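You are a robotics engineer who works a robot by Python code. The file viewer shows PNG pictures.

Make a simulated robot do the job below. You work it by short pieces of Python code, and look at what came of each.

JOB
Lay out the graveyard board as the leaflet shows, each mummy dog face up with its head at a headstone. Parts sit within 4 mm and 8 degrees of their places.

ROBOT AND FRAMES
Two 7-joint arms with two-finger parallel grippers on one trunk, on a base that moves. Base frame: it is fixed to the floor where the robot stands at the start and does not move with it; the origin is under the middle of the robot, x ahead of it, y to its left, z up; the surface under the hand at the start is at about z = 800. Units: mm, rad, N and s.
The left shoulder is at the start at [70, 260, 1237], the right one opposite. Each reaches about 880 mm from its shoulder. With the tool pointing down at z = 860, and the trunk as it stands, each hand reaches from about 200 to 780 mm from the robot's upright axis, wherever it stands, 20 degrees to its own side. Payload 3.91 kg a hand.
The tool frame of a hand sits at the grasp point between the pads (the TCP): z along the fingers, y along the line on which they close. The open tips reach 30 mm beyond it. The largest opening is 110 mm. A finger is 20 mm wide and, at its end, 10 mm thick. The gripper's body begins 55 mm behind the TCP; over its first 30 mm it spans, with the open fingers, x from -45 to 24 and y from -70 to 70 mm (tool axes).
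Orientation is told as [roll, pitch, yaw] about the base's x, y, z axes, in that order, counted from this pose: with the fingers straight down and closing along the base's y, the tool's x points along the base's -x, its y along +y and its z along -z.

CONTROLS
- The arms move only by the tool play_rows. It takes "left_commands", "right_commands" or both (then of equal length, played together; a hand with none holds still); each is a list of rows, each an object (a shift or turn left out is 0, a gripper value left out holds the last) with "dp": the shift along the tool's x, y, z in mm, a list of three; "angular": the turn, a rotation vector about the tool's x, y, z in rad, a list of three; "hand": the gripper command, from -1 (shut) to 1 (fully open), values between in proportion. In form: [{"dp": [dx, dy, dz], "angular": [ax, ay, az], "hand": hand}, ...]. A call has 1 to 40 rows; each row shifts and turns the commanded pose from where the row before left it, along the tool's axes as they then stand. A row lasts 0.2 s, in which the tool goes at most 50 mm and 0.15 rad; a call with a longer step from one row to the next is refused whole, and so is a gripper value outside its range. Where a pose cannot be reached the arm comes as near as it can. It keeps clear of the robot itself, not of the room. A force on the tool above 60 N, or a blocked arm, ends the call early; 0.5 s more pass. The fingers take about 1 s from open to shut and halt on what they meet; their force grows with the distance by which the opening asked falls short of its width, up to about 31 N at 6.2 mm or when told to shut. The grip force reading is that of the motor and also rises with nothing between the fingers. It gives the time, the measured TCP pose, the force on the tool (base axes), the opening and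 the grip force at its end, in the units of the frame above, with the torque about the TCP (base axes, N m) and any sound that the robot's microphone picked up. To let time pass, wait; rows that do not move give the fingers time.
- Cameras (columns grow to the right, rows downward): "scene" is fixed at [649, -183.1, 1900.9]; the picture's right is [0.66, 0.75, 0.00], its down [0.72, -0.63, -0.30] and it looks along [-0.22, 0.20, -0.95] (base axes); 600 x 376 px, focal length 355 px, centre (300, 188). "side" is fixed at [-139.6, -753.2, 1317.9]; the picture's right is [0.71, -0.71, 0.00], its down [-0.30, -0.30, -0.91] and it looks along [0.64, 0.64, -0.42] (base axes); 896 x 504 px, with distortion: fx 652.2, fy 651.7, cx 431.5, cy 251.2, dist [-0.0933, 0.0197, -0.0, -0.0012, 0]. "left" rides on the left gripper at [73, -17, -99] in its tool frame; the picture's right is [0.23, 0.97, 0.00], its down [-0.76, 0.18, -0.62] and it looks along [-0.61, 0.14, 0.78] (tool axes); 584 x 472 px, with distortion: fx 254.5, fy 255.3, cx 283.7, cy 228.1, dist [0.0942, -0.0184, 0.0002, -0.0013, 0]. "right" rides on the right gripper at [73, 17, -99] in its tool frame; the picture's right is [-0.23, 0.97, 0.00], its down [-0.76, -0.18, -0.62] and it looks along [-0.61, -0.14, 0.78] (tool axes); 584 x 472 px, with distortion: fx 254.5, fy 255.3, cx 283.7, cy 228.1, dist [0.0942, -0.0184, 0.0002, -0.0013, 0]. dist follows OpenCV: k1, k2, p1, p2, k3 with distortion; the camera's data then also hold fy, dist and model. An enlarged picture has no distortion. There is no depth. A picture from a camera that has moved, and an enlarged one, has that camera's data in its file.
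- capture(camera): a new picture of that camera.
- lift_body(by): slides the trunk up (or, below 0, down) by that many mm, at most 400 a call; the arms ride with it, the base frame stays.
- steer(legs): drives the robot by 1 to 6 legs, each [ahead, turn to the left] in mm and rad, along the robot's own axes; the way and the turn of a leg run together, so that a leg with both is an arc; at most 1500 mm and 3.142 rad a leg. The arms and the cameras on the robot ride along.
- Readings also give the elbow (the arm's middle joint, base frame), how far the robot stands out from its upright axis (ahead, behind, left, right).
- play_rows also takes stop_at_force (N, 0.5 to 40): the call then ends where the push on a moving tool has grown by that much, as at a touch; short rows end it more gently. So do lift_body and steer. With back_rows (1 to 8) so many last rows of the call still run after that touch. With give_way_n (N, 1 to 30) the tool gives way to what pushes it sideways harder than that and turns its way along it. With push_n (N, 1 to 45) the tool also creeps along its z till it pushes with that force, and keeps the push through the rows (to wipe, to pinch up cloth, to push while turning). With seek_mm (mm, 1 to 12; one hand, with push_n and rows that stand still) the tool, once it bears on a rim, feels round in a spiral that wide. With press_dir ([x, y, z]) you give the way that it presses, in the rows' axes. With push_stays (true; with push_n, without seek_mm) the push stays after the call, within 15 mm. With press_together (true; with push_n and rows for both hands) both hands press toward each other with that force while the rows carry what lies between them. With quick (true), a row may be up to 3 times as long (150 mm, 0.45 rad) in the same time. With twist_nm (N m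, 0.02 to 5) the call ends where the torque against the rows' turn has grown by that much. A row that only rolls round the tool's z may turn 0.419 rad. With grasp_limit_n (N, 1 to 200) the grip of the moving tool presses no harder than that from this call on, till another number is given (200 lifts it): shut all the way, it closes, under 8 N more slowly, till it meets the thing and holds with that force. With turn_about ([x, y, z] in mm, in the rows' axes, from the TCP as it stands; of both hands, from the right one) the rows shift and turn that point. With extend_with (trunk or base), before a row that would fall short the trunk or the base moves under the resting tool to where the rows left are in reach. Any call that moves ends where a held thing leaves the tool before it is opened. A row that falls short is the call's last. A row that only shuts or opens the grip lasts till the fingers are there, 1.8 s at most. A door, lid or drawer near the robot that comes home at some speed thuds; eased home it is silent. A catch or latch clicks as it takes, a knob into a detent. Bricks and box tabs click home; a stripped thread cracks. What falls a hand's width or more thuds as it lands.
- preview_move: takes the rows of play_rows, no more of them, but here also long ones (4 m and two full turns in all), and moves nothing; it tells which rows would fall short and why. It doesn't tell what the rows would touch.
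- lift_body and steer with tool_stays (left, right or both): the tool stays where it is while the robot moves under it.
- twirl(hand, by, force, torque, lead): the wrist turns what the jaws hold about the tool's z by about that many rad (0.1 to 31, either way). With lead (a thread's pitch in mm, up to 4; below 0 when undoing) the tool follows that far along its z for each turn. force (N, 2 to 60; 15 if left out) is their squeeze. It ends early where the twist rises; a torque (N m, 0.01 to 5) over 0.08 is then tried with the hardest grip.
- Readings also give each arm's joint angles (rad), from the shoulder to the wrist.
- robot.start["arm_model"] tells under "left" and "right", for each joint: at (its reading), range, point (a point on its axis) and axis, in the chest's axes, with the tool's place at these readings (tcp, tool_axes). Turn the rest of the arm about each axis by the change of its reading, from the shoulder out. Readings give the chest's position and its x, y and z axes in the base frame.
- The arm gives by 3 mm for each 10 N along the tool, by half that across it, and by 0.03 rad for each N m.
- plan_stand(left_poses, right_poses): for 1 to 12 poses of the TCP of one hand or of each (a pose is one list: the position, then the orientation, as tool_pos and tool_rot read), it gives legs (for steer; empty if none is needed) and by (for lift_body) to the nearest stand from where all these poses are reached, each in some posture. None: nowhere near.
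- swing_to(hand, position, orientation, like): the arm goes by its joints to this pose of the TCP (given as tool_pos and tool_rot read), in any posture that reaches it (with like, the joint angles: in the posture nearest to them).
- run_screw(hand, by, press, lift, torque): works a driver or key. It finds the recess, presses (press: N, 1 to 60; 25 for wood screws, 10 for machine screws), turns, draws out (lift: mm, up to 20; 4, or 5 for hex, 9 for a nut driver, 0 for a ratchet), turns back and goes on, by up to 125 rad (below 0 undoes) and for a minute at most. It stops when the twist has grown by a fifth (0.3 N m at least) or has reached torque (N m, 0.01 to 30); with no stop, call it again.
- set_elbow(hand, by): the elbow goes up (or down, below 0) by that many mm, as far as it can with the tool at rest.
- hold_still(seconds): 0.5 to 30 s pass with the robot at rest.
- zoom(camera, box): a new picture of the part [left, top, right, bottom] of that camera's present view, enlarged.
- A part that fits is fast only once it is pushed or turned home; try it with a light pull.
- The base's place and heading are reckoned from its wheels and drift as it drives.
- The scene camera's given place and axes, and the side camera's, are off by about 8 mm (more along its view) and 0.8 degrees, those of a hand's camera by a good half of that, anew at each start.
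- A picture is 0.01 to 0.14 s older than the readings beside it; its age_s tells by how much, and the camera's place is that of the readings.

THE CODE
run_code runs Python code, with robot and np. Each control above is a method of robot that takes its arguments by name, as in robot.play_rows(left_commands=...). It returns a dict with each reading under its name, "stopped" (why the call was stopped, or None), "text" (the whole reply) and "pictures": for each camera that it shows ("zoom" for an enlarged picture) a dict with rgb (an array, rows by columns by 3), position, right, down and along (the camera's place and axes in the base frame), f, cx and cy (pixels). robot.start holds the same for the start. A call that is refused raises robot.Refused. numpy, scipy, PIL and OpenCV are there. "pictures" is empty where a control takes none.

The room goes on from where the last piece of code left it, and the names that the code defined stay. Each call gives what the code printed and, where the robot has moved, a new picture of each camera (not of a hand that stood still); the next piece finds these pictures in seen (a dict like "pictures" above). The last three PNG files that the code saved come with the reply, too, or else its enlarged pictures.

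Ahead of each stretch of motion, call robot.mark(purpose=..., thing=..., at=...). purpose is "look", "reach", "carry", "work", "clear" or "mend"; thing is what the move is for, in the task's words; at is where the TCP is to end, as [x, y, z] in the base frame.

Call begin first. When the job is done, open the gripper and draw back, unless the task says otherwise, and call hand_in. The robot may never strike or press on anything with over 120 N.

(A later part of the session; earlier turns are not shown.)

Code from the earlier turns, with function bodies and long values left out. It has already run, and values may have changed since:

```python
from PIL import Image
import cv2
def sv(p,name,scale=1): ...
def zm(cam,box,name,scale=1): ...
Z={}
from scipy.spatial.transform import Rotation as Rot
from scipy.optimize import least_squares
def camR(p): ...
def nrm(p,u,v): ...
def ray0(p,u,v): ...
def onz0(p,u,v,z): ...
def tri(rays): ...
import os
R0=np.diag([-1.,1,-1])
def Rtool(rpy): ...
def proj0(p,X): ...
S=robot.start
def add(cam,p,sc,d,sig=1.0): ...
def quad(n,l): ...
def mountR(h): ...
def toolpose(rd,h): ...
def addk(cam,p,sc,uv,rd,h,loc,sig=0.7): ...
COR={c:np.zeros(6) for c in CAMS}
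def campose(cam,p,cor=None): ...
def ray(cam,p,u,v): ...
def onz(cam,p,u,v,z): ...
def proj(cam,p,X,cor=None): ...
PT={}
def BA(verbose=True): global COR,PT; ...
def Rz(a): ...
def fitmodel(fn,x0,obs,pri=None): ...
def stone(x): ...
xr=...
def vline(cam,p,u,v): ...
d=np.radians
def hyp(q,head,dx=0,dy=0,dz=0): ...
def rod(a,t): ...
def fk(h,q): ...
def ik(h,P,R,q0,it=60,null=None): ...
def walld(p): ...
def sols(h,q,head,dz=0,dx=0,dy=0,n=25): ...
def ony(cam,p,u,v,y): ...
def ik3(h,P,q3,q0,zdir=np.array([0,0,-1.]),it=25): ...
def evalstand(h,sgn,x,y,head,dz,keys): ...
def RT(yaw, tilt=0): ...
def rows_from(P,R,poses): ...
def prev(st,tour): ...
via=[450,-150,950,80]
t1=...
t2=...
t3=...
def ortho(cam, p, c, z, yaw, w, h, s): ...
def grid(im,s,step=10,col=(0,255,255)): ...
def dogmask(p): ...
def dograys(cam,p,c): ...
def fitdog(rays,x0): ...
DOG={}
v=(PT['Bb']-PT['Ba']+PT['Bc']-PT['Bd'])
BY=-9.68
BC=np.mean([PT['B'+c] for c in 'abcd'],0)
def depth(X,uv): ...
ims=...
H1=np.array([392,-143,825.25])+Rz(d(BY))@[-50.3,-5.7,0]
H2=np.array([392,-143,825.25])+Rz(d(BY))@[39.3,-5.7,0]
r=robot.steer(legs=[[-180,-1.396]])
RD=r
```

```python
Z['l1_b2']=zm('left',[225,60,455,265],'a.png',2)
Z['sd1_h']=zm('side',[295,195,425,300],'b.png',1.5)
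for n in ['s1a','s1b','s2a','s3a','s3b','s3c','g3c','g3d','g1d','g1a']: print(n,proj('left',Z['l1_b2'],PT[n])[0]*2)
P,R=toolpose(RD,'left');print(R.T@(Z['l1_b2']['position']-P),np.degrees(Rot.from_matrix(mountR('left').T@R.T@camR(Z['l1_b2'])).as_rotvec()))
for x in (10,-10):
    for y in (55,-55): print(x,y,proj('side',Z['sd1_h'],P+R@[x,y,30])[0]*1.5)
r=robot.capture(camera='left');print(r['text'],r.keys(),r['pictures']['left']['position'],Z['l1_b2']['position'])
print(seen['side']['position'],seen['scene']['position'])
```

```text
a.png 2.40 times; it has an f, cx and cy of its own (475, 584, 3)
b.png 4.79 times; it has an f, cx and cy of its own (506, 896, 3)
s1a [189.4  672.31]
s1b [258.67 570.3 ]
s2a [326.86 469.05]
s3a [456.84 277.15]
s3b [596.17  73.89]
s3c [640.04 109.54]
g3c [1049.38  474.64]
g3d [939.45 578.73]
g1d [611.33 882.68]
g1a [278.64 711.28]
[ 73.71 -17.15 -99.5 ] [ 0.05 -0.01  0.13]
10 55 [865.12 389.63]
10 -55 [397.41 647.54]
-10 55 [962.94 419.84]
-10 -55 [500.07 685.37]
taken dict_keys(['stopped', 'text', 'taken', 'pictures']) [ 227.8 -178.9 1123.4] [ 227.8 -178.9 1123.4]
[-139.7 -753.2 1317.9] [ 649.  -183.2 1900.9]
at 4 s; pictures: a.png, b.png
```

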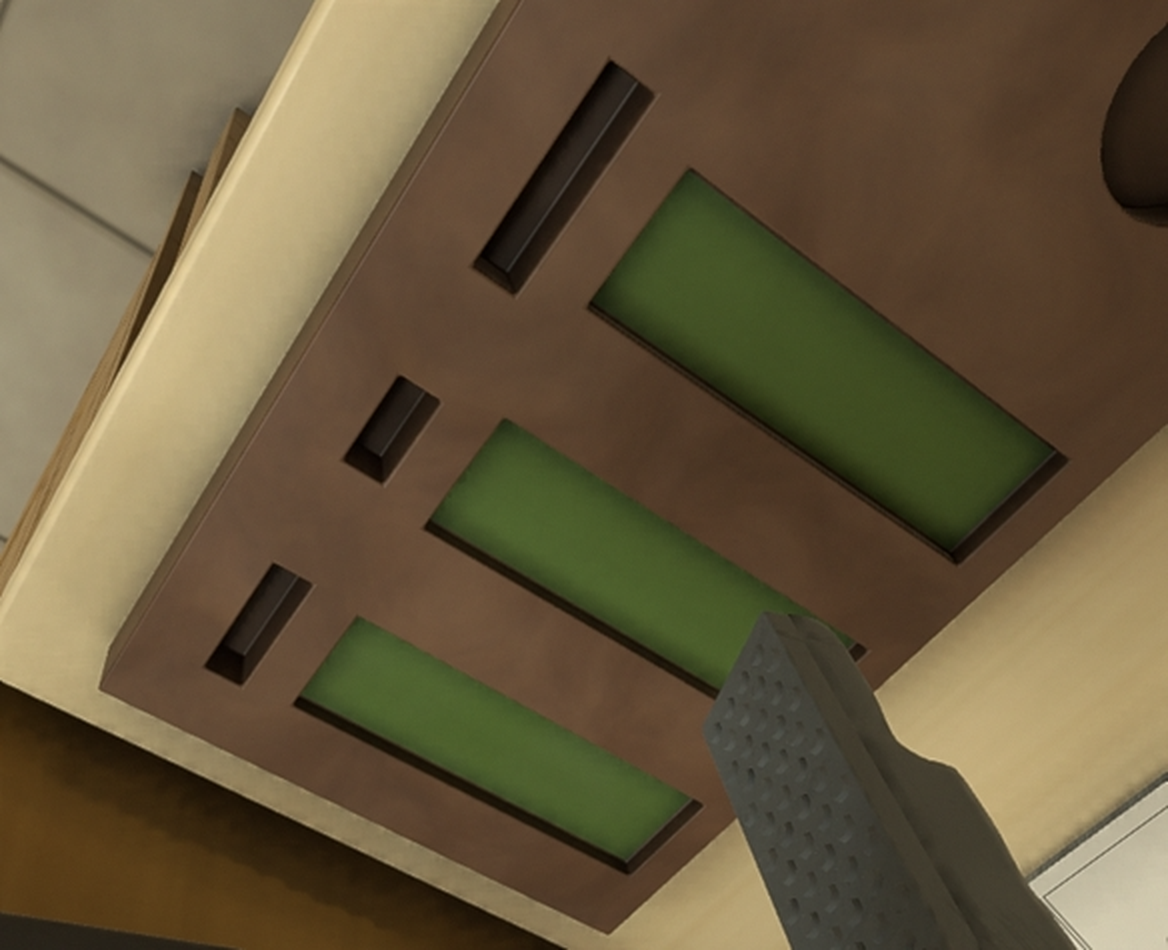

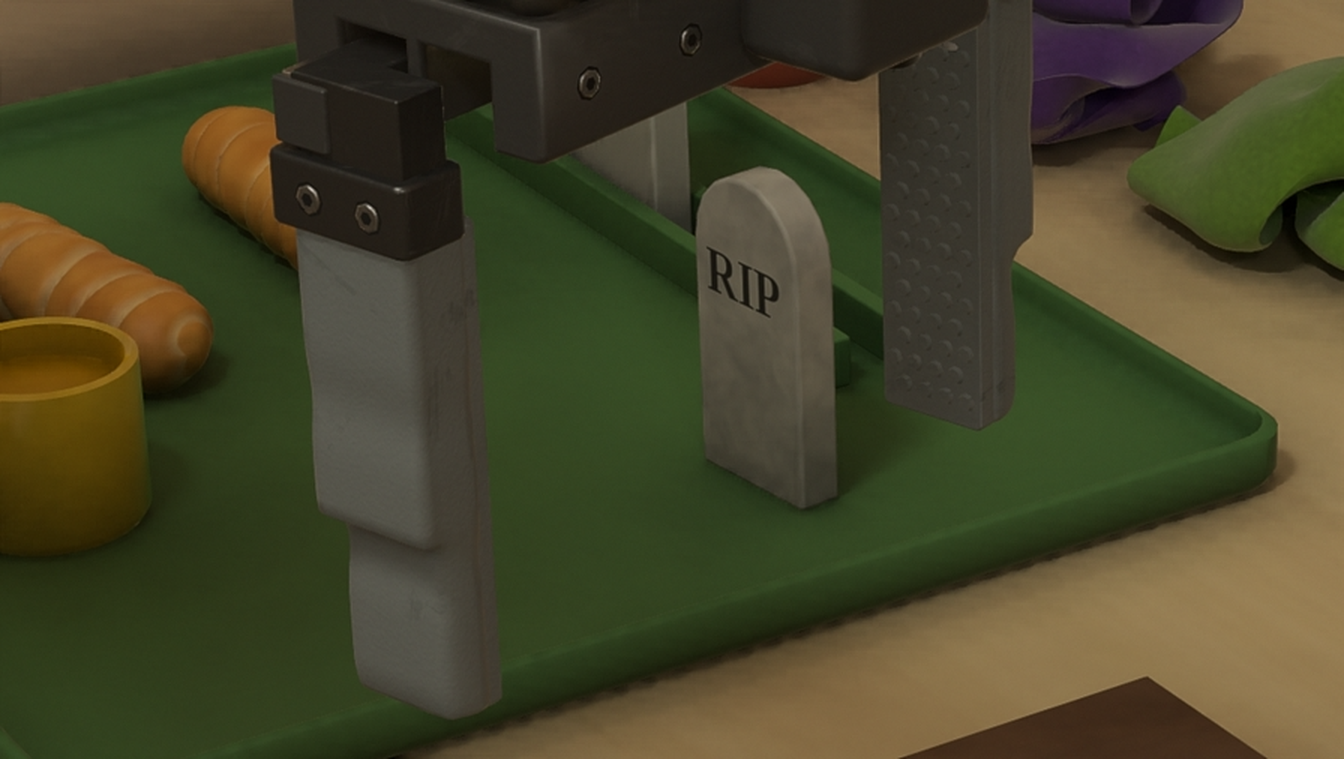

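```python
ODO=np.zeros(4);OC=np.array([350.,-150,0])  # dx,dy,dz,dtheta : world = T(reported)
def toW(P,R=None,odo=None):
    o=ODO if odo is None else odo;Q=Rz(o[3]);p=Q@(np.array(P,float)-OC)+OC+o[:3];return p if R is None else (p,Q@R)
def toB(P,R=None):
    Q=Rz(-ODO[3]);p=Q@(np.array(P,float)-OC-ODO[:3])+OC;return p if R is None else (p,Q@R)
for k in Z:
    if k[:2] in ('l_','r_'): Z[k]['start']=True
def campose(cam,p,cor=None,odo=None):
    if 'pose' in p: return p['pose']
    c=(cor or COR)[cam];R=camR(p);P=np.array(p['position'],float)
    if cam in ('left','right') and not p.get('start'): P,R=toW(P,R,odo)
    return P+R@c[:3],R@Rot.from_rotvec(c[3:]).as_matrix()
o1=[(Z['l1_b2'],2,{**quad('s1',[(203,665),(273,562),(314,583),(243,686)]),**quad('s2',[(342,459),(399,374),(442,400),(383,485)]),**quad('s3',[(471,265),(611,57),(657,94),(515,296)]),**quad('g1',[(292,704),(358,615),(704,804),(629,875)]),**quad('g2',[(422,527),(504,417),(870,651),None]),**quad('g3',[(585,306),(690,167),(1070,459),(958,565)]),'Ba':(100,690),'Bd':(610,935)}),(Z['l1_board'],2,{'Bc':(1147,157)})]
def res(x):
    r=[]
    for p,s_,dd in o1:
        o,R=campose('left',p,None,x[:4]);o=o+x[4:7];R=Rot.from_rotvec(x[7:10]).as_matrix()@R
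        for n,(u,v) in dd.items():
            q=R.T@(PT[n]-o);r+=list((q[:2]/q[2]-nrm(p,u/s_,v/s_)[:2])*q[2]/0.3)
    P,R=toW(*toolpose(RD,'left'),x[:4])
    for loc,uv in [((10,55,30),(885,400)),((-10,55,30),(979,431)),((-10,-55,30),(502,699))]:
        o,dd=ray('side',Z['sd1_h'],uv[0]/1.5,uv[1]/1.5);r+=list(np.cross(P+R@loc-o,dd)/1.0)
    return np.r_[r,x[2]/0.7,x[3]/0.01,x[4:7]/0.8,x[7:10]/0.003]
s=least_squares(res,np.zeros(10),x_scale='jac');print(s.x[:3],np.degrees(s.x[3]),s.x[4:7],np.degrees(s.x[7:]),s.fun)
ODO=s.x[:4].copy()
```

```text
[-0.6  -5.8   0.43] -0.6050348974670382 [0.08 0.1  0.7 ] [ 0.24  0.1  -0.01] [ 1.52  1.34  0.61  0.61 -1.35  0.71 -1.98 -0.27 -0.25  0.59 -0.03  0.04 -1.47  0.54 -1.57 -1.37  0.44 -0.51 -0.08  0.19 -1.36 -0.9  -0.2  -1.9   2.17  0.95
  0.56  0.74 -0.67  1.6   0.19  0.72  2.23  1.12  1.42  0.71 -2.54 -1.53  1.22  0.97  0.61 -0.34 -0.33 -0.88  0.88 -0.31  0.3  -1.35 -1.42 -1.78  1.17  0.51
 -0.24 -0.21 -0.67 -0.05 -0.02 -0.11  0.09  0.44  0.75  0.61 -1.06  0.1   0.13  0.88  1.39  0.6  -0.04]
at 4 s; pictures: none, as the robot has not moved
```

```python
from scipy.ndimage import gaussian_filter1d
def hv(w): return float(np.clip(2*w/110-1,-1,1))
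def traj(way,v=42,w=7.5,acc=14,blend=18,vend=None):
    W=np.array(way,float)  # x,y,z,yaw,tilt
    sc_=np.array([1,1,1,v/w,v/w]);Q=W*sc_
    def seg(Q): D=np.diff(Q,axis=0);return np.maximum(np.linalg.norm(D[:,:3],axis=1),np.linalg.norm(D[:,3:],axis=1))
    s=np.r_[0,np.cumsum(seg(Q))];n=max(int(s[-1]),4);ss=np.linspace(0,s[-1],n+1)
    D=np.stack([np.interp(ss,s,Q[:,i]) for i in range(5)],1)
    if len(W)>2:
        k=min(n,int(4*blend));E=np.vstack([2*D[0]-D[k:0:-1],D,2*D[-1]-D[-2:-k-2:-1]]);D=gaussian_filter1d(E,blend,axis=0,mode='nearest',truncate=2.5)[k:k+n+1]
    s=np.r_[0,np.cumsum(seg(D))];T=s[-1];a2=vend or acc*0.7
    vv=np.minimum(v,np.minimum(np.sqrt(2*acc*s),np.sqrt(2*a2*np.maximum(T-s,0))));t=np.r_[0,np.cumsum(np.diff(s)/np.maximum((vv[1:]+vv[:-1])/2,1e-6))]
    N=int(np.ceil(t[-1]));tt=np.linspace(0,t[-1],N+1)[1:]
    out=np.stack([np.interp(tt,t,D[:,i]) for i in range(5)],1)/sc_;out[-1]=W[-1];return out
def meas(r=None):
    return toW(*toolpose(r or RD,'left'))
P,R=meas();CUR=np.r_[P,np.degrees(RD['left_tool_rot'][2]+ODO[3]),0];CMD=toolpose(RD,'left');LEAN=np.eye(3)
def show(r):
    P,R=meas(r);print('stopped',r['stopped'],'| t',r['time_s'],'W',P,'rpy',np.degrees(Rot.from_matrix(R@R0).as_euler('xyz')),'cmd',CUR,'F',r['left_force'],'T',r['left_ft_torque'],'grip',r['left_grip_width'],r['left_grasp_force'],'\n   q',r['left_joint angles'],'elbow',r['left_elbow'],round(walld(r['left_elbow'])),'chest',r['chest position'],[ (k,r[k]) for k in r if 'sound' in k or 'short' in k or 'mean' in k or 'heard' in k])
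def mk(way,grip=None,grip_from=0,tail=[],**kw):
    way=[list(w)+[0]*(5-len(w)) for w in way]
    T=traj([CUR]+way,**kw);poses=[toB(t[:3],LEAN@RT(t[3],t[4])) for t in T];rows=rows_from(*CMD,poses)
    if grip is not None:
        for x in rows[min(int(grip_from*len(rows)),len(rows)-1):]: x['hand']=hv(grip)
    return rows+list(tail),poses,T
def go(way,grip=None,grip_from=0,tail=[],head=[],opts={},**kw):
    global CUR,CMD,RD
    rows,poses,T=mk(way,grip,grip_from,tail,**kw);rows=list(head)+rows
    pv=robot.preview_move(left_commands=rows)['text']
    if 'every row' not in pv: raise RuntimeError(pv)
    RD=robot.play_rows(left_commands=rows,**opts)
    if RD['stopped']:
        CMD=toolpose(RD,'left');CUR=np.r_[meas()[0],T[np.argmin(np.linalg.norm(T[:,:3]-meas()[0],axis=1)),3:]]
    else: CUR=T[-1].copy();CMD=poses[-1]
    print(len(rows),'rows');show(RD);return RD
robot.mark(purpose='reach',thing='round headstone',at=[float(v) for v in toB([524.9,55.3,880])])
r=go([[450,-110,985,-86],[524.9,55.3,955,-92],[524.9,55.3,926,-92]],grip=36,blend=14)
Z['l2']=zm('left',[100,0,500,260],'a.png',2)
Z['sd2']=zm('side',[335,175,415,275],'b.png',1.5)
```

```text
15 rows
stopped None | t 7.3 W [526.75  56.24 926.83] rpy [  0.11   0.11 -92.11] cmd [524.9  55.3 926.  -92.    0. ] F [-0.1, 0.5, 0.5] T [-0.01, -0.04, 0.01] grip 35.8 0.0 
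   q [2.107, 0.74, 1.92, 2.072, 0.761, 0.035, 1.751] elbow [449.6, -85.8, 1358.9] 504 chest [-129.5, 110.3, 1235.8] []
a.png 1.53 times; it has an f, cx and cy of its own (475, 584, 3)
b.png 5.04 times; it has an f, cx and cy of its own (506, 896, 3)
at 7 s; pictures: scene, left, side, a.png, b.png
```

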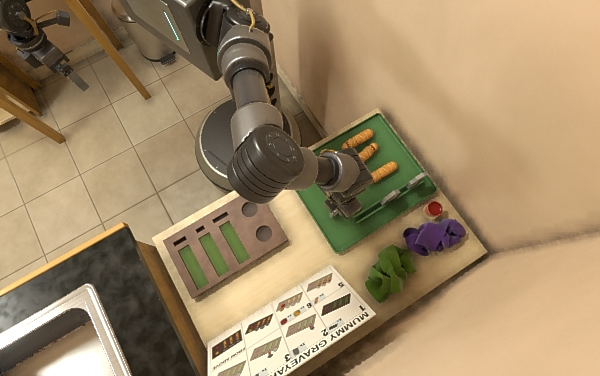

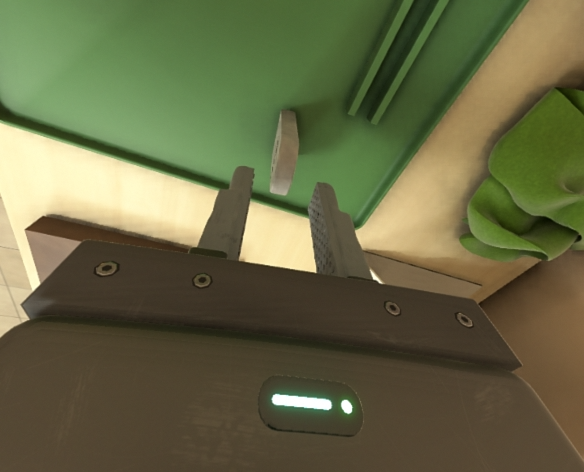

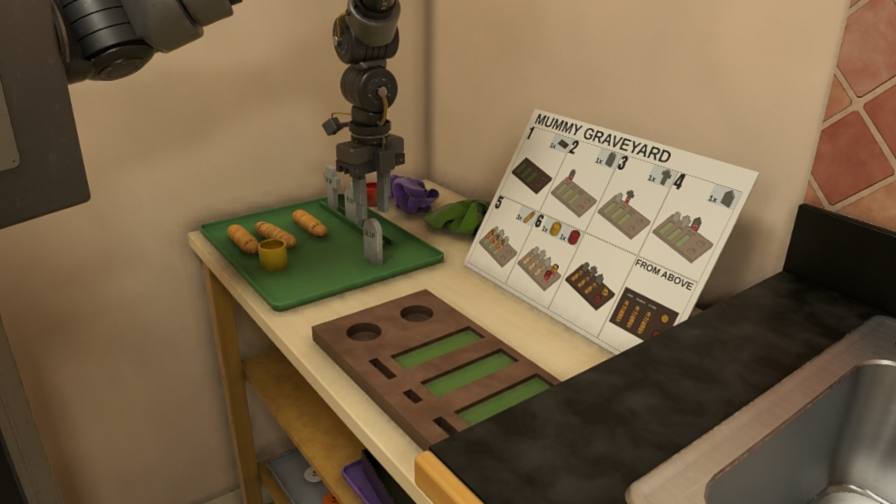

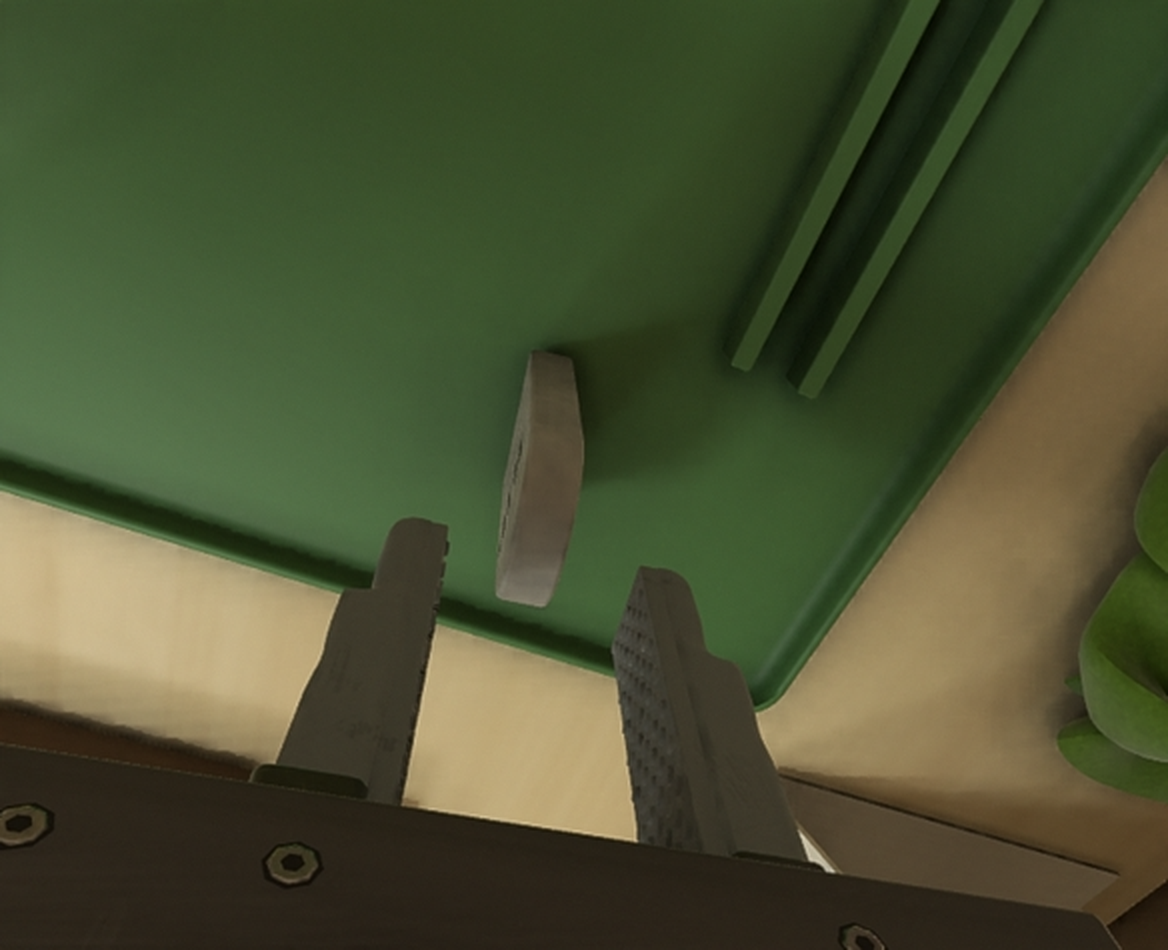

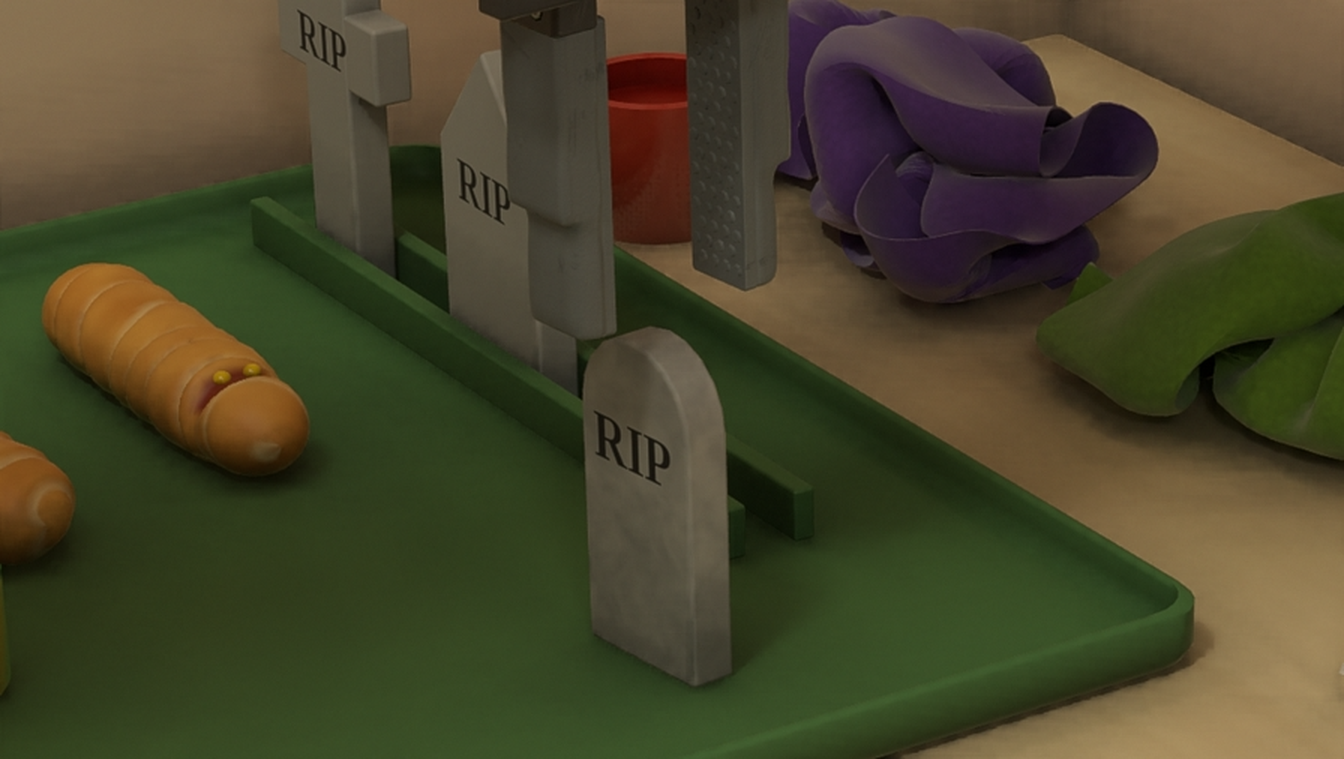

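```python
P0,R0t=toolpose(S,'left');o,Rc=campose('left',Z['l_f1']);MT=(R0t.T@(o-P0),R0t.T@Rc);print(MT[0])
def tray_(p,u,v):
    dd=MT[1]@nrm(p,u,v);return MT[0],dd/np.linalg.norm(dd)
def tz(p,u,v,z):
    o,dd=tray_(p,u,v);return o+dd*(z-o[2])/dd[2]
def withpose(p,P,R):
    q=dict(p);q['pose']=(P+R@MT[0],R@MT[1]);return q
def camtool(p):
    o,Rc=campose('left',p);R=Rc@MT[1].T;return o-R@MT[0],R
print('tips',tz(Z['l2'],448/2,524/2,30),tz(Z['l2'],641/2,565/2,30),tz(Z['l2'],611/2,648/2,30))
print('camtool',camtool(Z['l2'])[0])
PT['railf1']=tri([ray('side',Z['sd_round'],848/1.5,377/1.5),ray('scene',Z['sc_st'],331/2,629/2)])[0]
PT['railf2']=tri([ray('side',Z['sd_round'],874/1.5,371/1.5),ray('scene',Z['sc_st'],340/2,642/2)])[0]
PT['railn2']=tri([ray('side',Z['sd_round'],776/1.5,398/1.5),ray('scene',Z['sc_st'],306/2,591/2)])[0]
M=stone(xr)
def fittool(hand_obs,side_obs,pr=(2.5,0.005)):
    P,R=meas()
    def res(x):
        p_=P+x[:3];r_=Rot.from_rotvec(x[3:]).as_matrix()@R;r=[]
        for p,s_,uv,X in hand_obs:
            o,dd=tray_(p,uv[0]/s_,uv[1]/s_);r+=list(np.cross(r_.T@(X-p_)-o,dd)/0.4)
        for cam,p,s_,uv,loc in side_obs:
            o,dd=ray(cam,p,uv[0]/s_,uv[1]/s_);r+=list(np.cross(p_+r_@np.array(loc)-o,dd)/0.4)
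        return np.r_[r,x[:3]/pr[0],x[3:]/pr[1]]
    s=least_squares(res,np.zeros(6),x_scale='jac');print('fit-meas',s.x[:3],np.degrees(s.x[3:]),'res',np.linalg.norm(s.fun[:-6].reshape(-1,3),axis=1)*0.4,'tool',P+s.x[:3],'tool-cmd',P+s.x[:3]-CUR[:3])
    return P+s.x[:3],Rot.from_rotvec(s.x[3:]).as_matrix()@R
p=Z['l2'];q=Z['sd2']
Pf,Rf=fittool([(p,2,(530,350),M['nl0']),(p,2,(573,358),M['fl0']),(p,2,(797,392),PT['railf1']),(p,2,(815,398),PT['railf2']),(p,2,(749,372),PT['railn2'])],[('side',q,1.5,(693,266),(10,17.9,30)),('side',q,1.5,(745,290),(-10,17.9,30)),('side',q,1.5,(617,332),(-10,-17.9,30))])
```

```text
[  75.18  -16.09 -104.13]
tips [ 10.01 -18.6   30.  ] [ 9.76 18.81 30.  ] [-9.97 18.49 30.  ]
camtool [524.93  53.07 925.78]
fit-meas [-1.92 -3.06 -1.07] [ 0.01  0.07 -0.28] res [0.54 0.3  0.1  0.18 0.46 0.75 0.28 0.75] tool [524.83  53.18 925.76] tool-cmd [-0.07 -2.12 -0.24]
at 7 s; pictures: none, as the robot has not moved
```

```python
def resync(P,yaw=None):
    global CUR,CMD
    CUR[:3]=P
    if yaw is not None: CUR[3]=yaw
    CMD=toB(CUR[:3],LEAN@RT(CUR[3],CUR[4]))
def meas(r=None):
    return camtool(robot.capture(camera='left')['pictures']['left'])
resync([524.9,53.15,925.8])
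r=go([[524.9,55.3,905,-92],[524.9,55.3,880,-92]],blend=5,tail=[{'hand':-1}],opts={'grasp_limit_n':15})
Z['l3']=zm('left',[200,90,370,260],'a.png',2)
Z['sd3']=zm('side',[335,195,415,275],'b.png',1.5)
```

```text
5 rows
stopped None | t 10.4 W [526.42  55.24 880.03] rpy [  0.04   0.01 -92.03] cmd [524.9  55.3 880.  -92.    0. ] F [-0.1, 0.4, 0.4] T [0.01, 0.01, -0.02] grip 11.6 12.8 
   q [2.007, 0.813, 2.059, 2.007, 0.714, -0.03, 1.777] elbow [468.1, -76.1, 1324.0] 491 chest [-129.4, 110.1, 1235.7] []
a.png 2.86 times; it has an f, cx and cy of its own (475, 584, 3)
b.png 6.30 times; it has an f, cx and cy of its own (506, 896, 3)
at 10 s; pictures: scene, left, side, a.png, b.png
```

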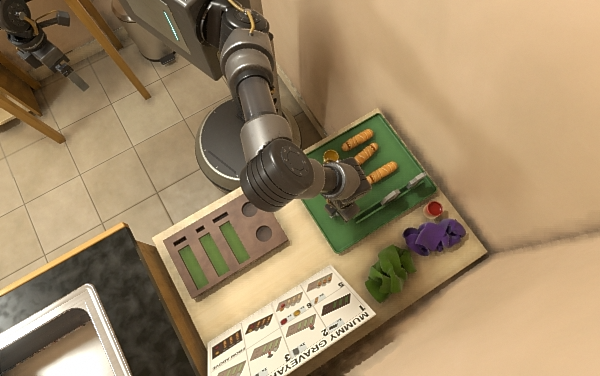

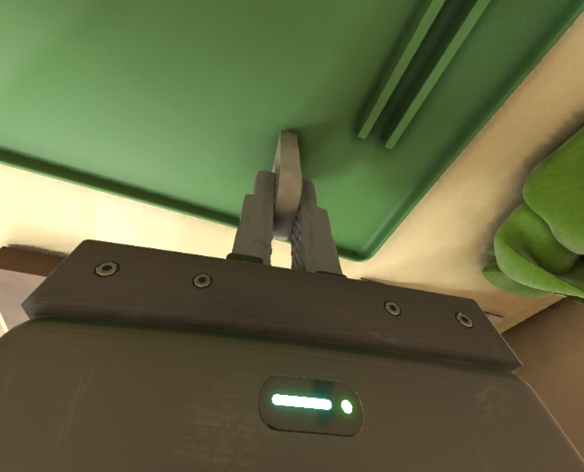

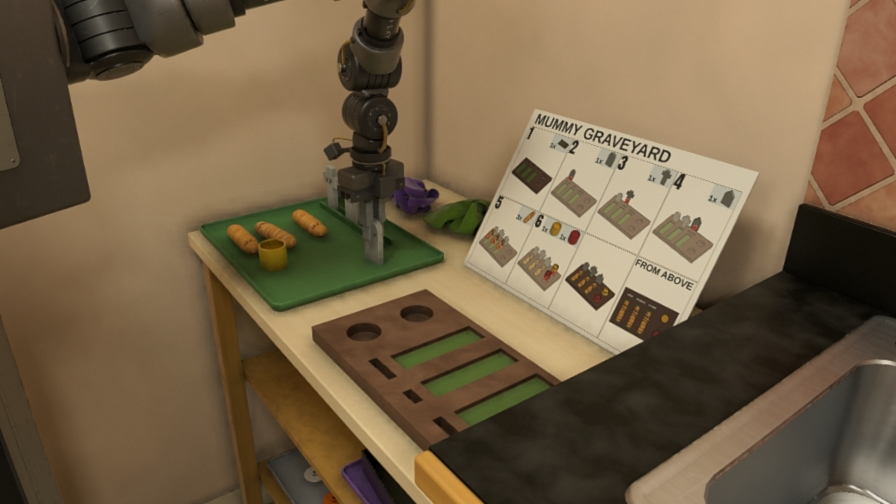

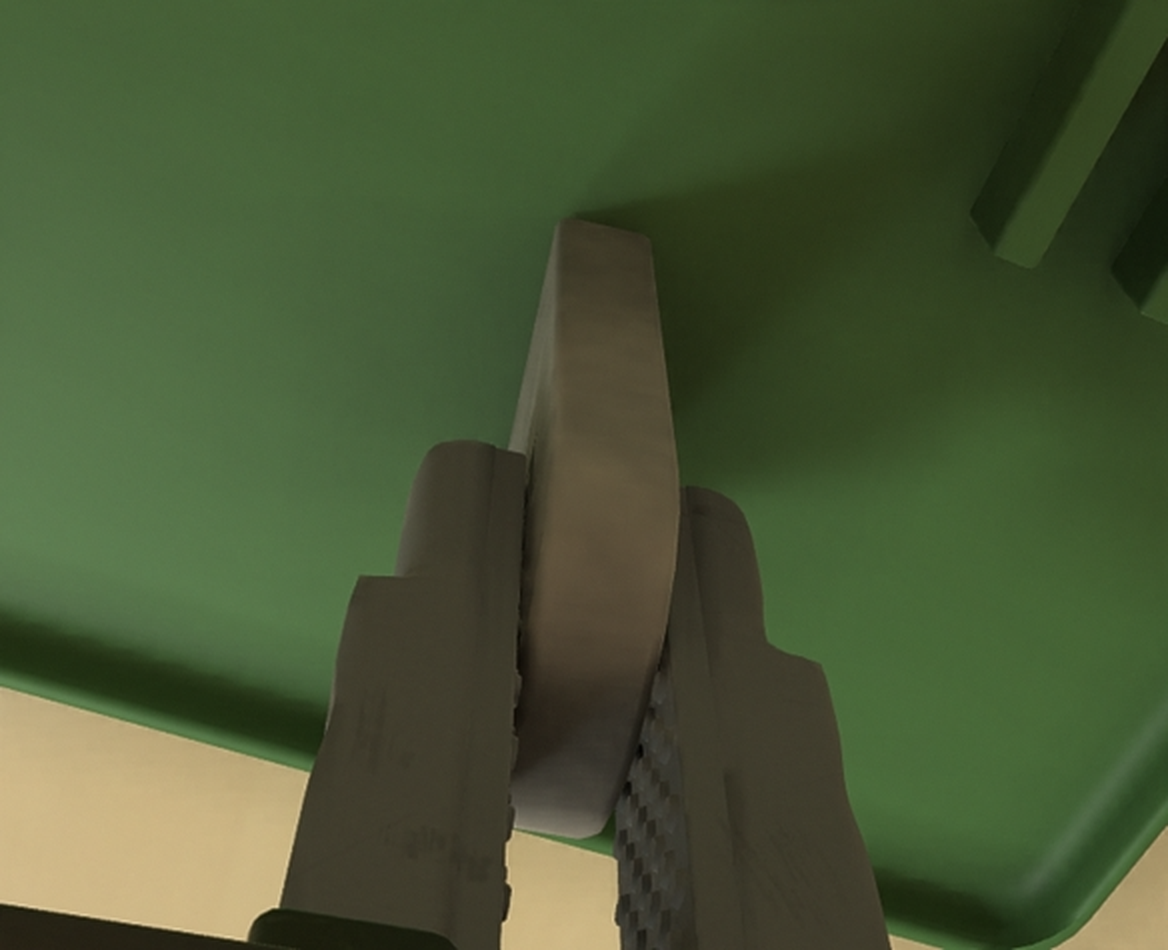

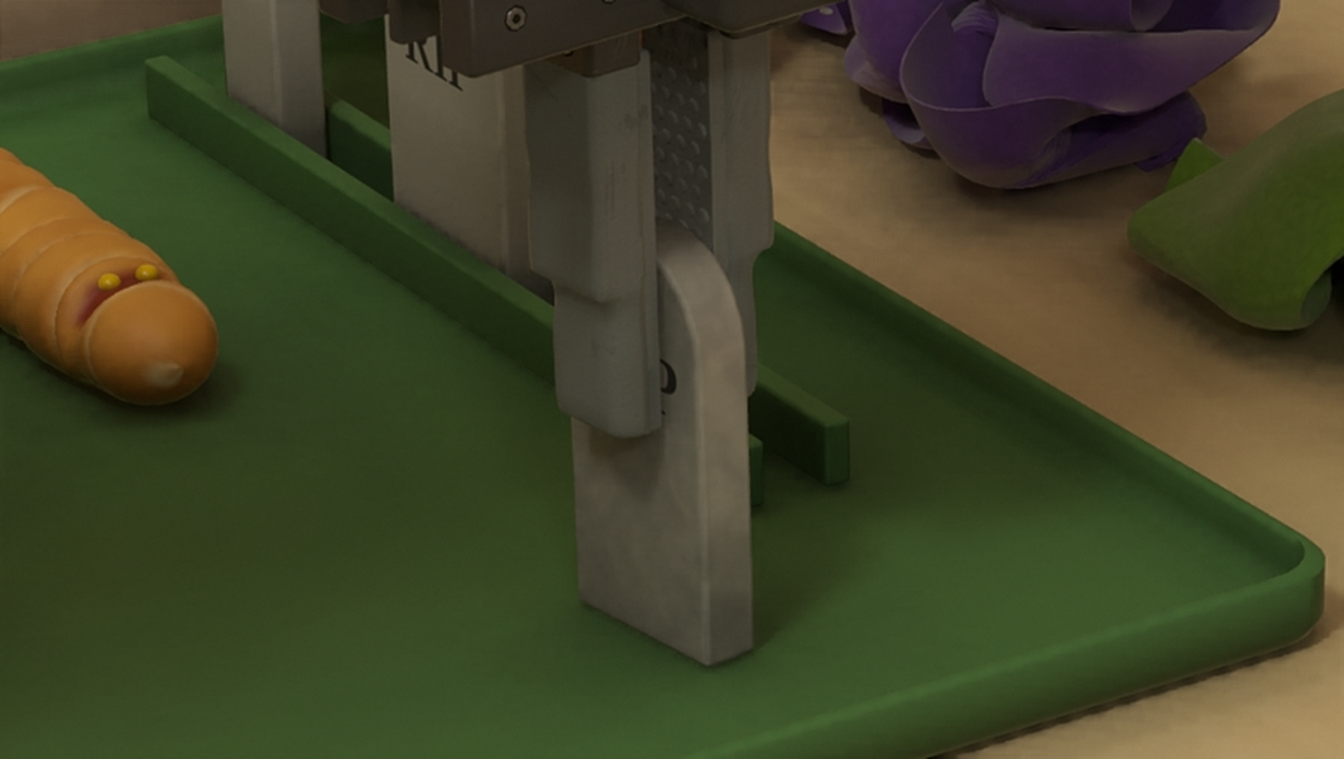

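```python
print(tz(Z['l3'],562/2,217/2,75),tz(Z['l3'],652/2,236/2,75))
SL={n:np.mean([PT[n+c] for c in 'abcd'],0) for n in ['s1','s2','s3','g1','g2','g3']}
s1=SL['s1']
robot.mark(purpose='carry',thing='round headstone',at=[float(v) for v in toB([s1[0],s1[1],881])])
r=go([[524.9,55.3,930,-92],[440,-180,935,-96],[s1[0],s1[1],930,BY-90],[s1[0],s1[1],905,BY-90]],blend=14)
Z['l4']=zm('left',[200,90,370,260],'a.png',2)
Z['sd4']=zm('side',[405,385,480,450],'b.png',1.5)
```

```text
[19.34 -5.37 75.  ] [19.53  5.8  75.  ]
17 rows
stopped None | t 14.3 W [ 277.33 -359.15  903.92] rpy [ -0.08  -0.08 -99.69] cmd [ 278.6  -361.55  905.    -99.68    0.  ] F [-0.2, -0.1, -0.8] T [0.01, 0.02, 0.02] grip 11.6 13.2 
   q [1.885, -0.279, 2.435, 1.738, 0.768, 0.182, 2.971] elbow [119.3, -280.8, 1329.5] 752 chest [-131.2, 108.6, 1236.1] []
a.png 2.86 times; it has an f, cx and cy of its own (475, 584, 3)
b.png 7.61 times; it has an f, cx and cy of its own (506, 896, 3)
at 14 s; pictures: scene, left, side, a.png, b.png
```

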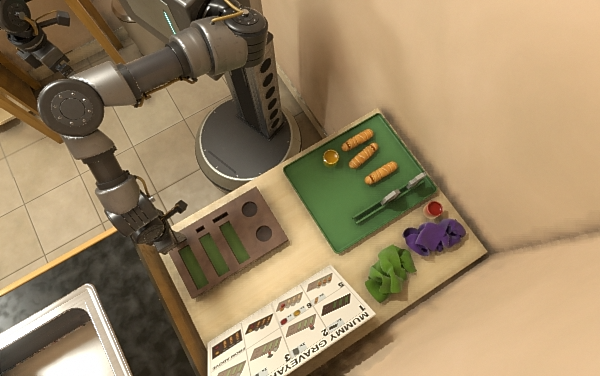

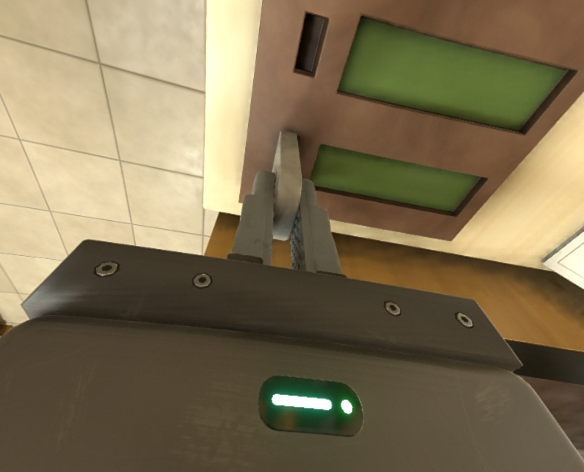

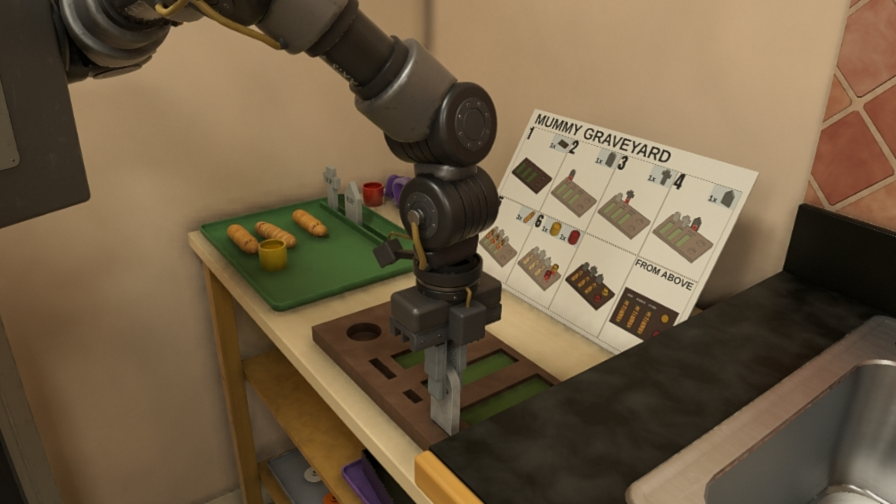

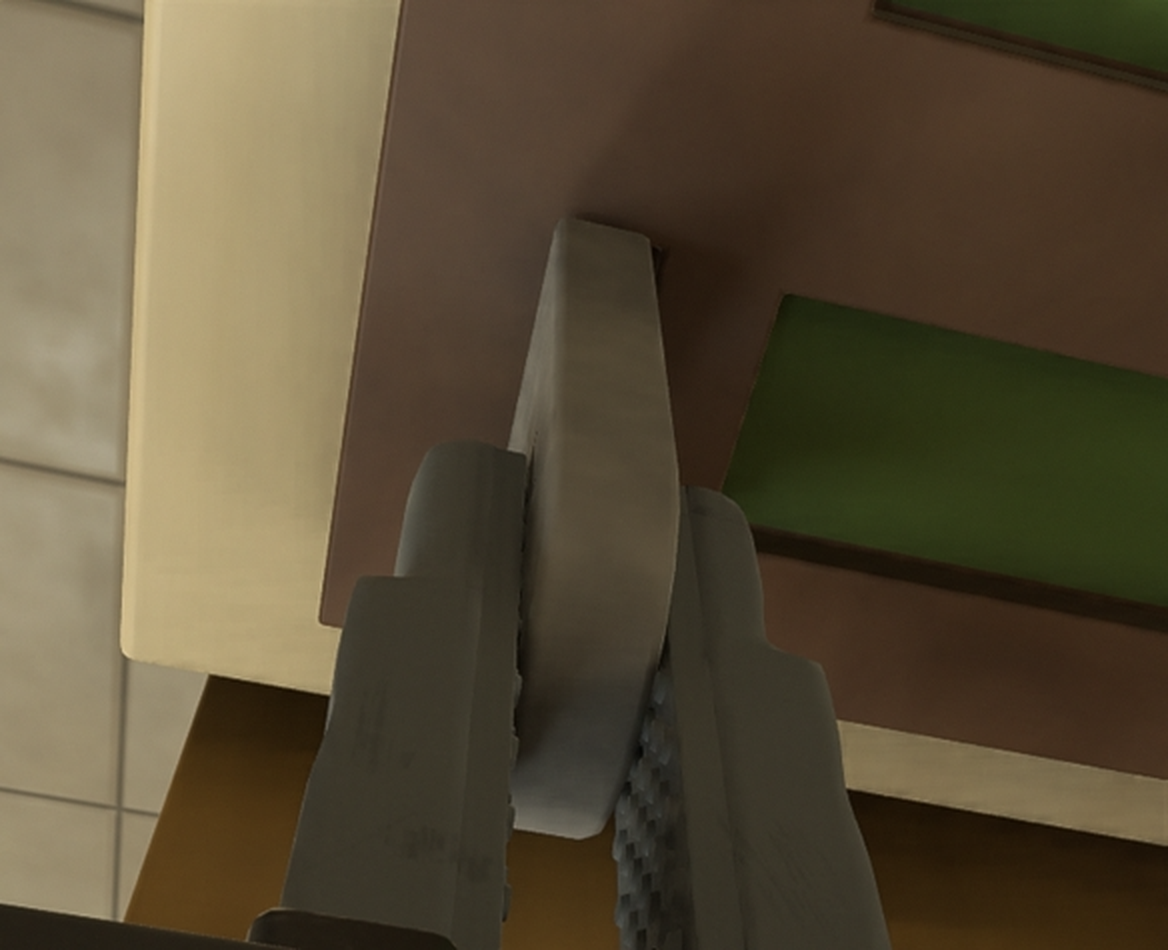

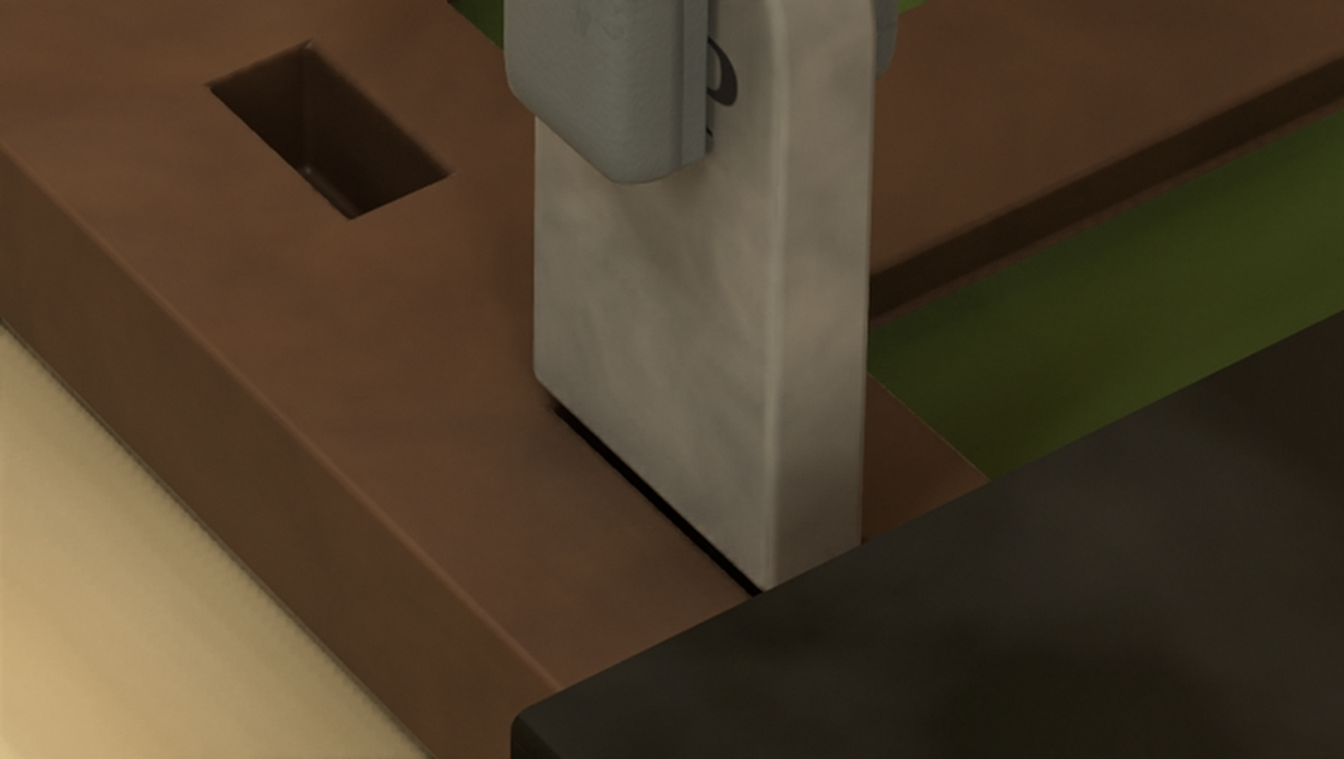

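```python
p=Z['l4'];q=Z['sd4']
Pf,Rf=fittool([(p,2,(668,249),PT['s1c']),(p,2,(783,293),PT['g1b']),(p,2,(318,624),PT['Ba']),(p,2,(867,15),PT['g2a'])],[('side',q,1.5,(534,378),(19.4,-5.4,75)),('side',q,1.5,(765,594),(-19.6,-5.4,75)),('side',q,1.5,(707,157),(-10,-6.3,30))])
RB=Rz(d(BY))
print('stone bottom vs slot (board axes)',RB.T@(Pf+Rf@[-0.1,0.2,75]-s1), np.degrees(Rot.from_matrix(Rf@R0).as_euler('xyz')))
for n,uv in [('s2a',(352,220)),('s2b',(205,85)),('s2c',(310,39)),('s2d',(456,173)),('s1b',(551,409))]: print(n,RB.T@(onz('side',q,uv[0]/1.5,uv[1]/1.5,825.25)-PT[n]))
pp=withpose(p,Pf,Rf);print(RB.T@(onz('left',pp,668/2,249/2,825.25)-s1))
```

```text
fit-meas [ 0.35  1.46 -0.61] [-0.13 -0.09 -0.2 ] res [0.83 0.31 0.44 0.94 0.61 0.59 0.6 ] tool [ 277.68 -357.69  903.31] tool-cmd [-0.92  3.85 -1.69]
stone bottom vs slot (board axes) [-1.32  3.29  3.06] [  0.03  -0.19 -99.89]
s2a [ 0.01  0.11 -0.02]
s2b [-0.23  0.7  -0.02]
s2c [ 0.51  1.01 -0.01]
s2d [ 0.66  0.34 -0.02]
s1b [-0.44  0.02  0.02]
[ 7.06 20.83  0.  ]
at 14 s; pictures: none, as the robot has not moved
```

```python
Xb=onz('side',q,551/1.5,409/1.5,825.25)
for h in (2,3,3.5,4,5):
    a=tz(p,668/2,249/2,75+h)-[19.53+0.85,5.8+0.75,75+h]
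    b=RB.T@(onz('side',q,534/1.5,378/1.5,825.25+h)-Xb)-[0.75,-0.85,h]
    c=RB.T@(onz('side',q,765/1.5,594/1.5,825.25+h)-Xb)-[0.75,-39.85,h]
    print(h,'hand',-a[1].round(2),-a[0].round(2),'side',b[:2],c[:2])
Z['l4b']=zm('left',[270,0,584,250],'a.png',2)
pp=withpose(Z['l4b'],Pf,Rf)
for n in ['s2a','s2b','s2c','s2d','g2a','g2b','g2c','g2d','g1b','g1c','g1d','Bd']: print(n,proj('left',pp,PT[n])[0]*2,proj('left',Z['l4b'],PT[n])[0]*2)
```

```text
2 hand -1.83 2.58 side [-0.83  3.69] [-0.87  4.22]
3 hand -1.96 2.9 side [-1.53  2.71] [-1.58  3.31]
3.5 hand -2.03 3.06 side [-1.89  2.22] [-1.93  2.86]
4 hand -2.1 3.22 side [-2.24  1.73] [-2.28  2.41]
5 hand -2.23 3.53 side [-2.94  0.75] [-2.99  1.5 ]
a.png 2.01 times; it has an f, cx and cy of its own (475, 584, 3)
s2a [ 92.05 255.37] [ 96.78 245.44]
s2b [138.36  36.85] [144.32  25.66]
s2c [226.16  63.12] [232.06  52.49]
s2d [169.85 275.92] [174.56 266.47]
g2a [264.47 334.55] [268.96 325.89]
g2b [353.7  50.1] [359.75  39.95]
g2c [1144.6   283.25] [1149.43  277.92]
g2d [968.71 511.21] [972.59 506.59]
g1b [201.3  529.48] [204.68 521.95]
g1c [841.3 673.7] [844.41 669.68]
g1d [728.24 818.46] [730.61 815.05]
Bd [708.53 911.29] [710.43 908.49]
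at 14 s; pictures: a.png
```

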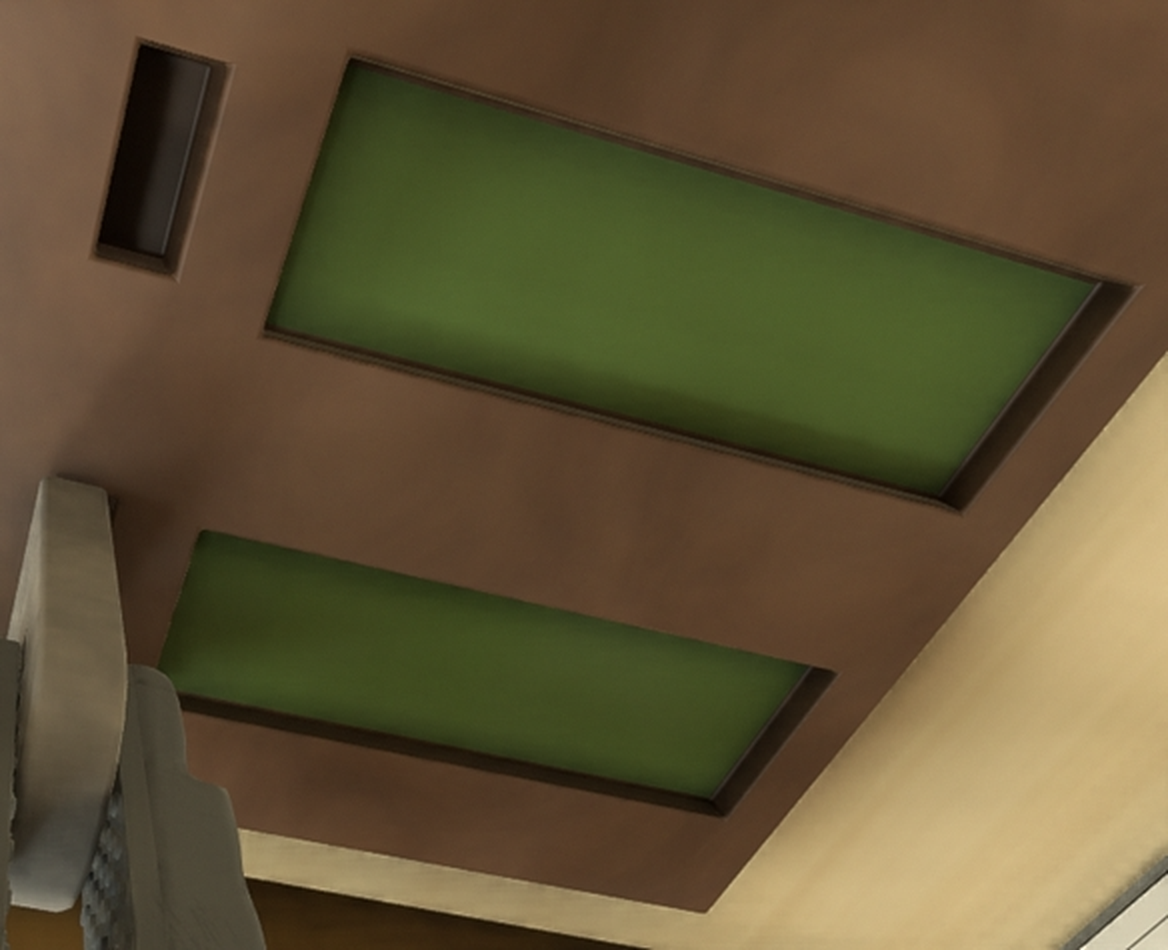

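```python
def steps(pts,yaw=None,**opts):
    global CUR,CMD,RD
    y=CUR[3] if yaw is None else yaw
    m0=meas()[0];c0=CUR[:3].copy()
    poses=[toB(p,LEAN@RT(y,CUR[4])) for p in pts];rows=rows_from(*CMD,poses)
    RD=robot.play_rows(left_commands=rows,**opts)
    if RD['stopped']: resync(c0+meas()[0]-m0,y)
    else: resync(pts[-1],y)
    show(RD);print('moved',RB.T@(meas()[0]-m0))
def insert(ex,ey,h,depth,yaw=None,f=4,extra=1.5):
    c=CUR[:3]-RB@[ex,ey,0]
    zs=[-max(h-2.2,0.3),-(h-0.8),-(h+0.7),-(h+2.5)];z=zs[-1];end=-(h+depth)
    n=int(np.ceil((z-(end+2))/4.5));zs+=list(np.linspace(z,end+2,n+1)[1:])+[end+0.8,end-0.4,end-extra]
    steps([c+[0,0,z] for z in zs],yaw,stop_at_force=f)
resync(s1+RB@[-1.6,3.0,3.2+75])
insert(-1.6,3.0,3.2,19.8)
Z['l5']=zm('left',[200,90,370,260],'a.png',1.5)
Z['sd5']=zm('side',[405,385,480,450],'b.png',1)
```

```text
stopped stopped in row 11 (left hand): the force on the tool changed by as much as was asked; the commanded pose now lies on the row's line, as far along as the tool got | t 17.0 W [ 278.84 -363.78  884.05] rpy [ -0.05  -0.02 -99.71] cmd [ 279.03 -362.95  883.58  -99.68    0.  ] F [-0.3, -0.4, 0.2] T [0.04, 0.0, -0.02] grip 11.6 13.3 
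   q [1.841, -0.269, 2.443, 1.696, 0.754, 0.169, 2.988] elbow [122.7, -285.0, 1312.5] 755 chest [-131.1, 108.7, 1236.1] []
moved [  2.26  -4.31 -19.87]
a.png 2.86 times; it has an f, cx and cy of its own (475, 584, 3)
b.png 7.61 times; it has an f, cx and cy of its own (506, 896, 3)
at 17 s; pictures: scene, left, side, a.png, b.png
```

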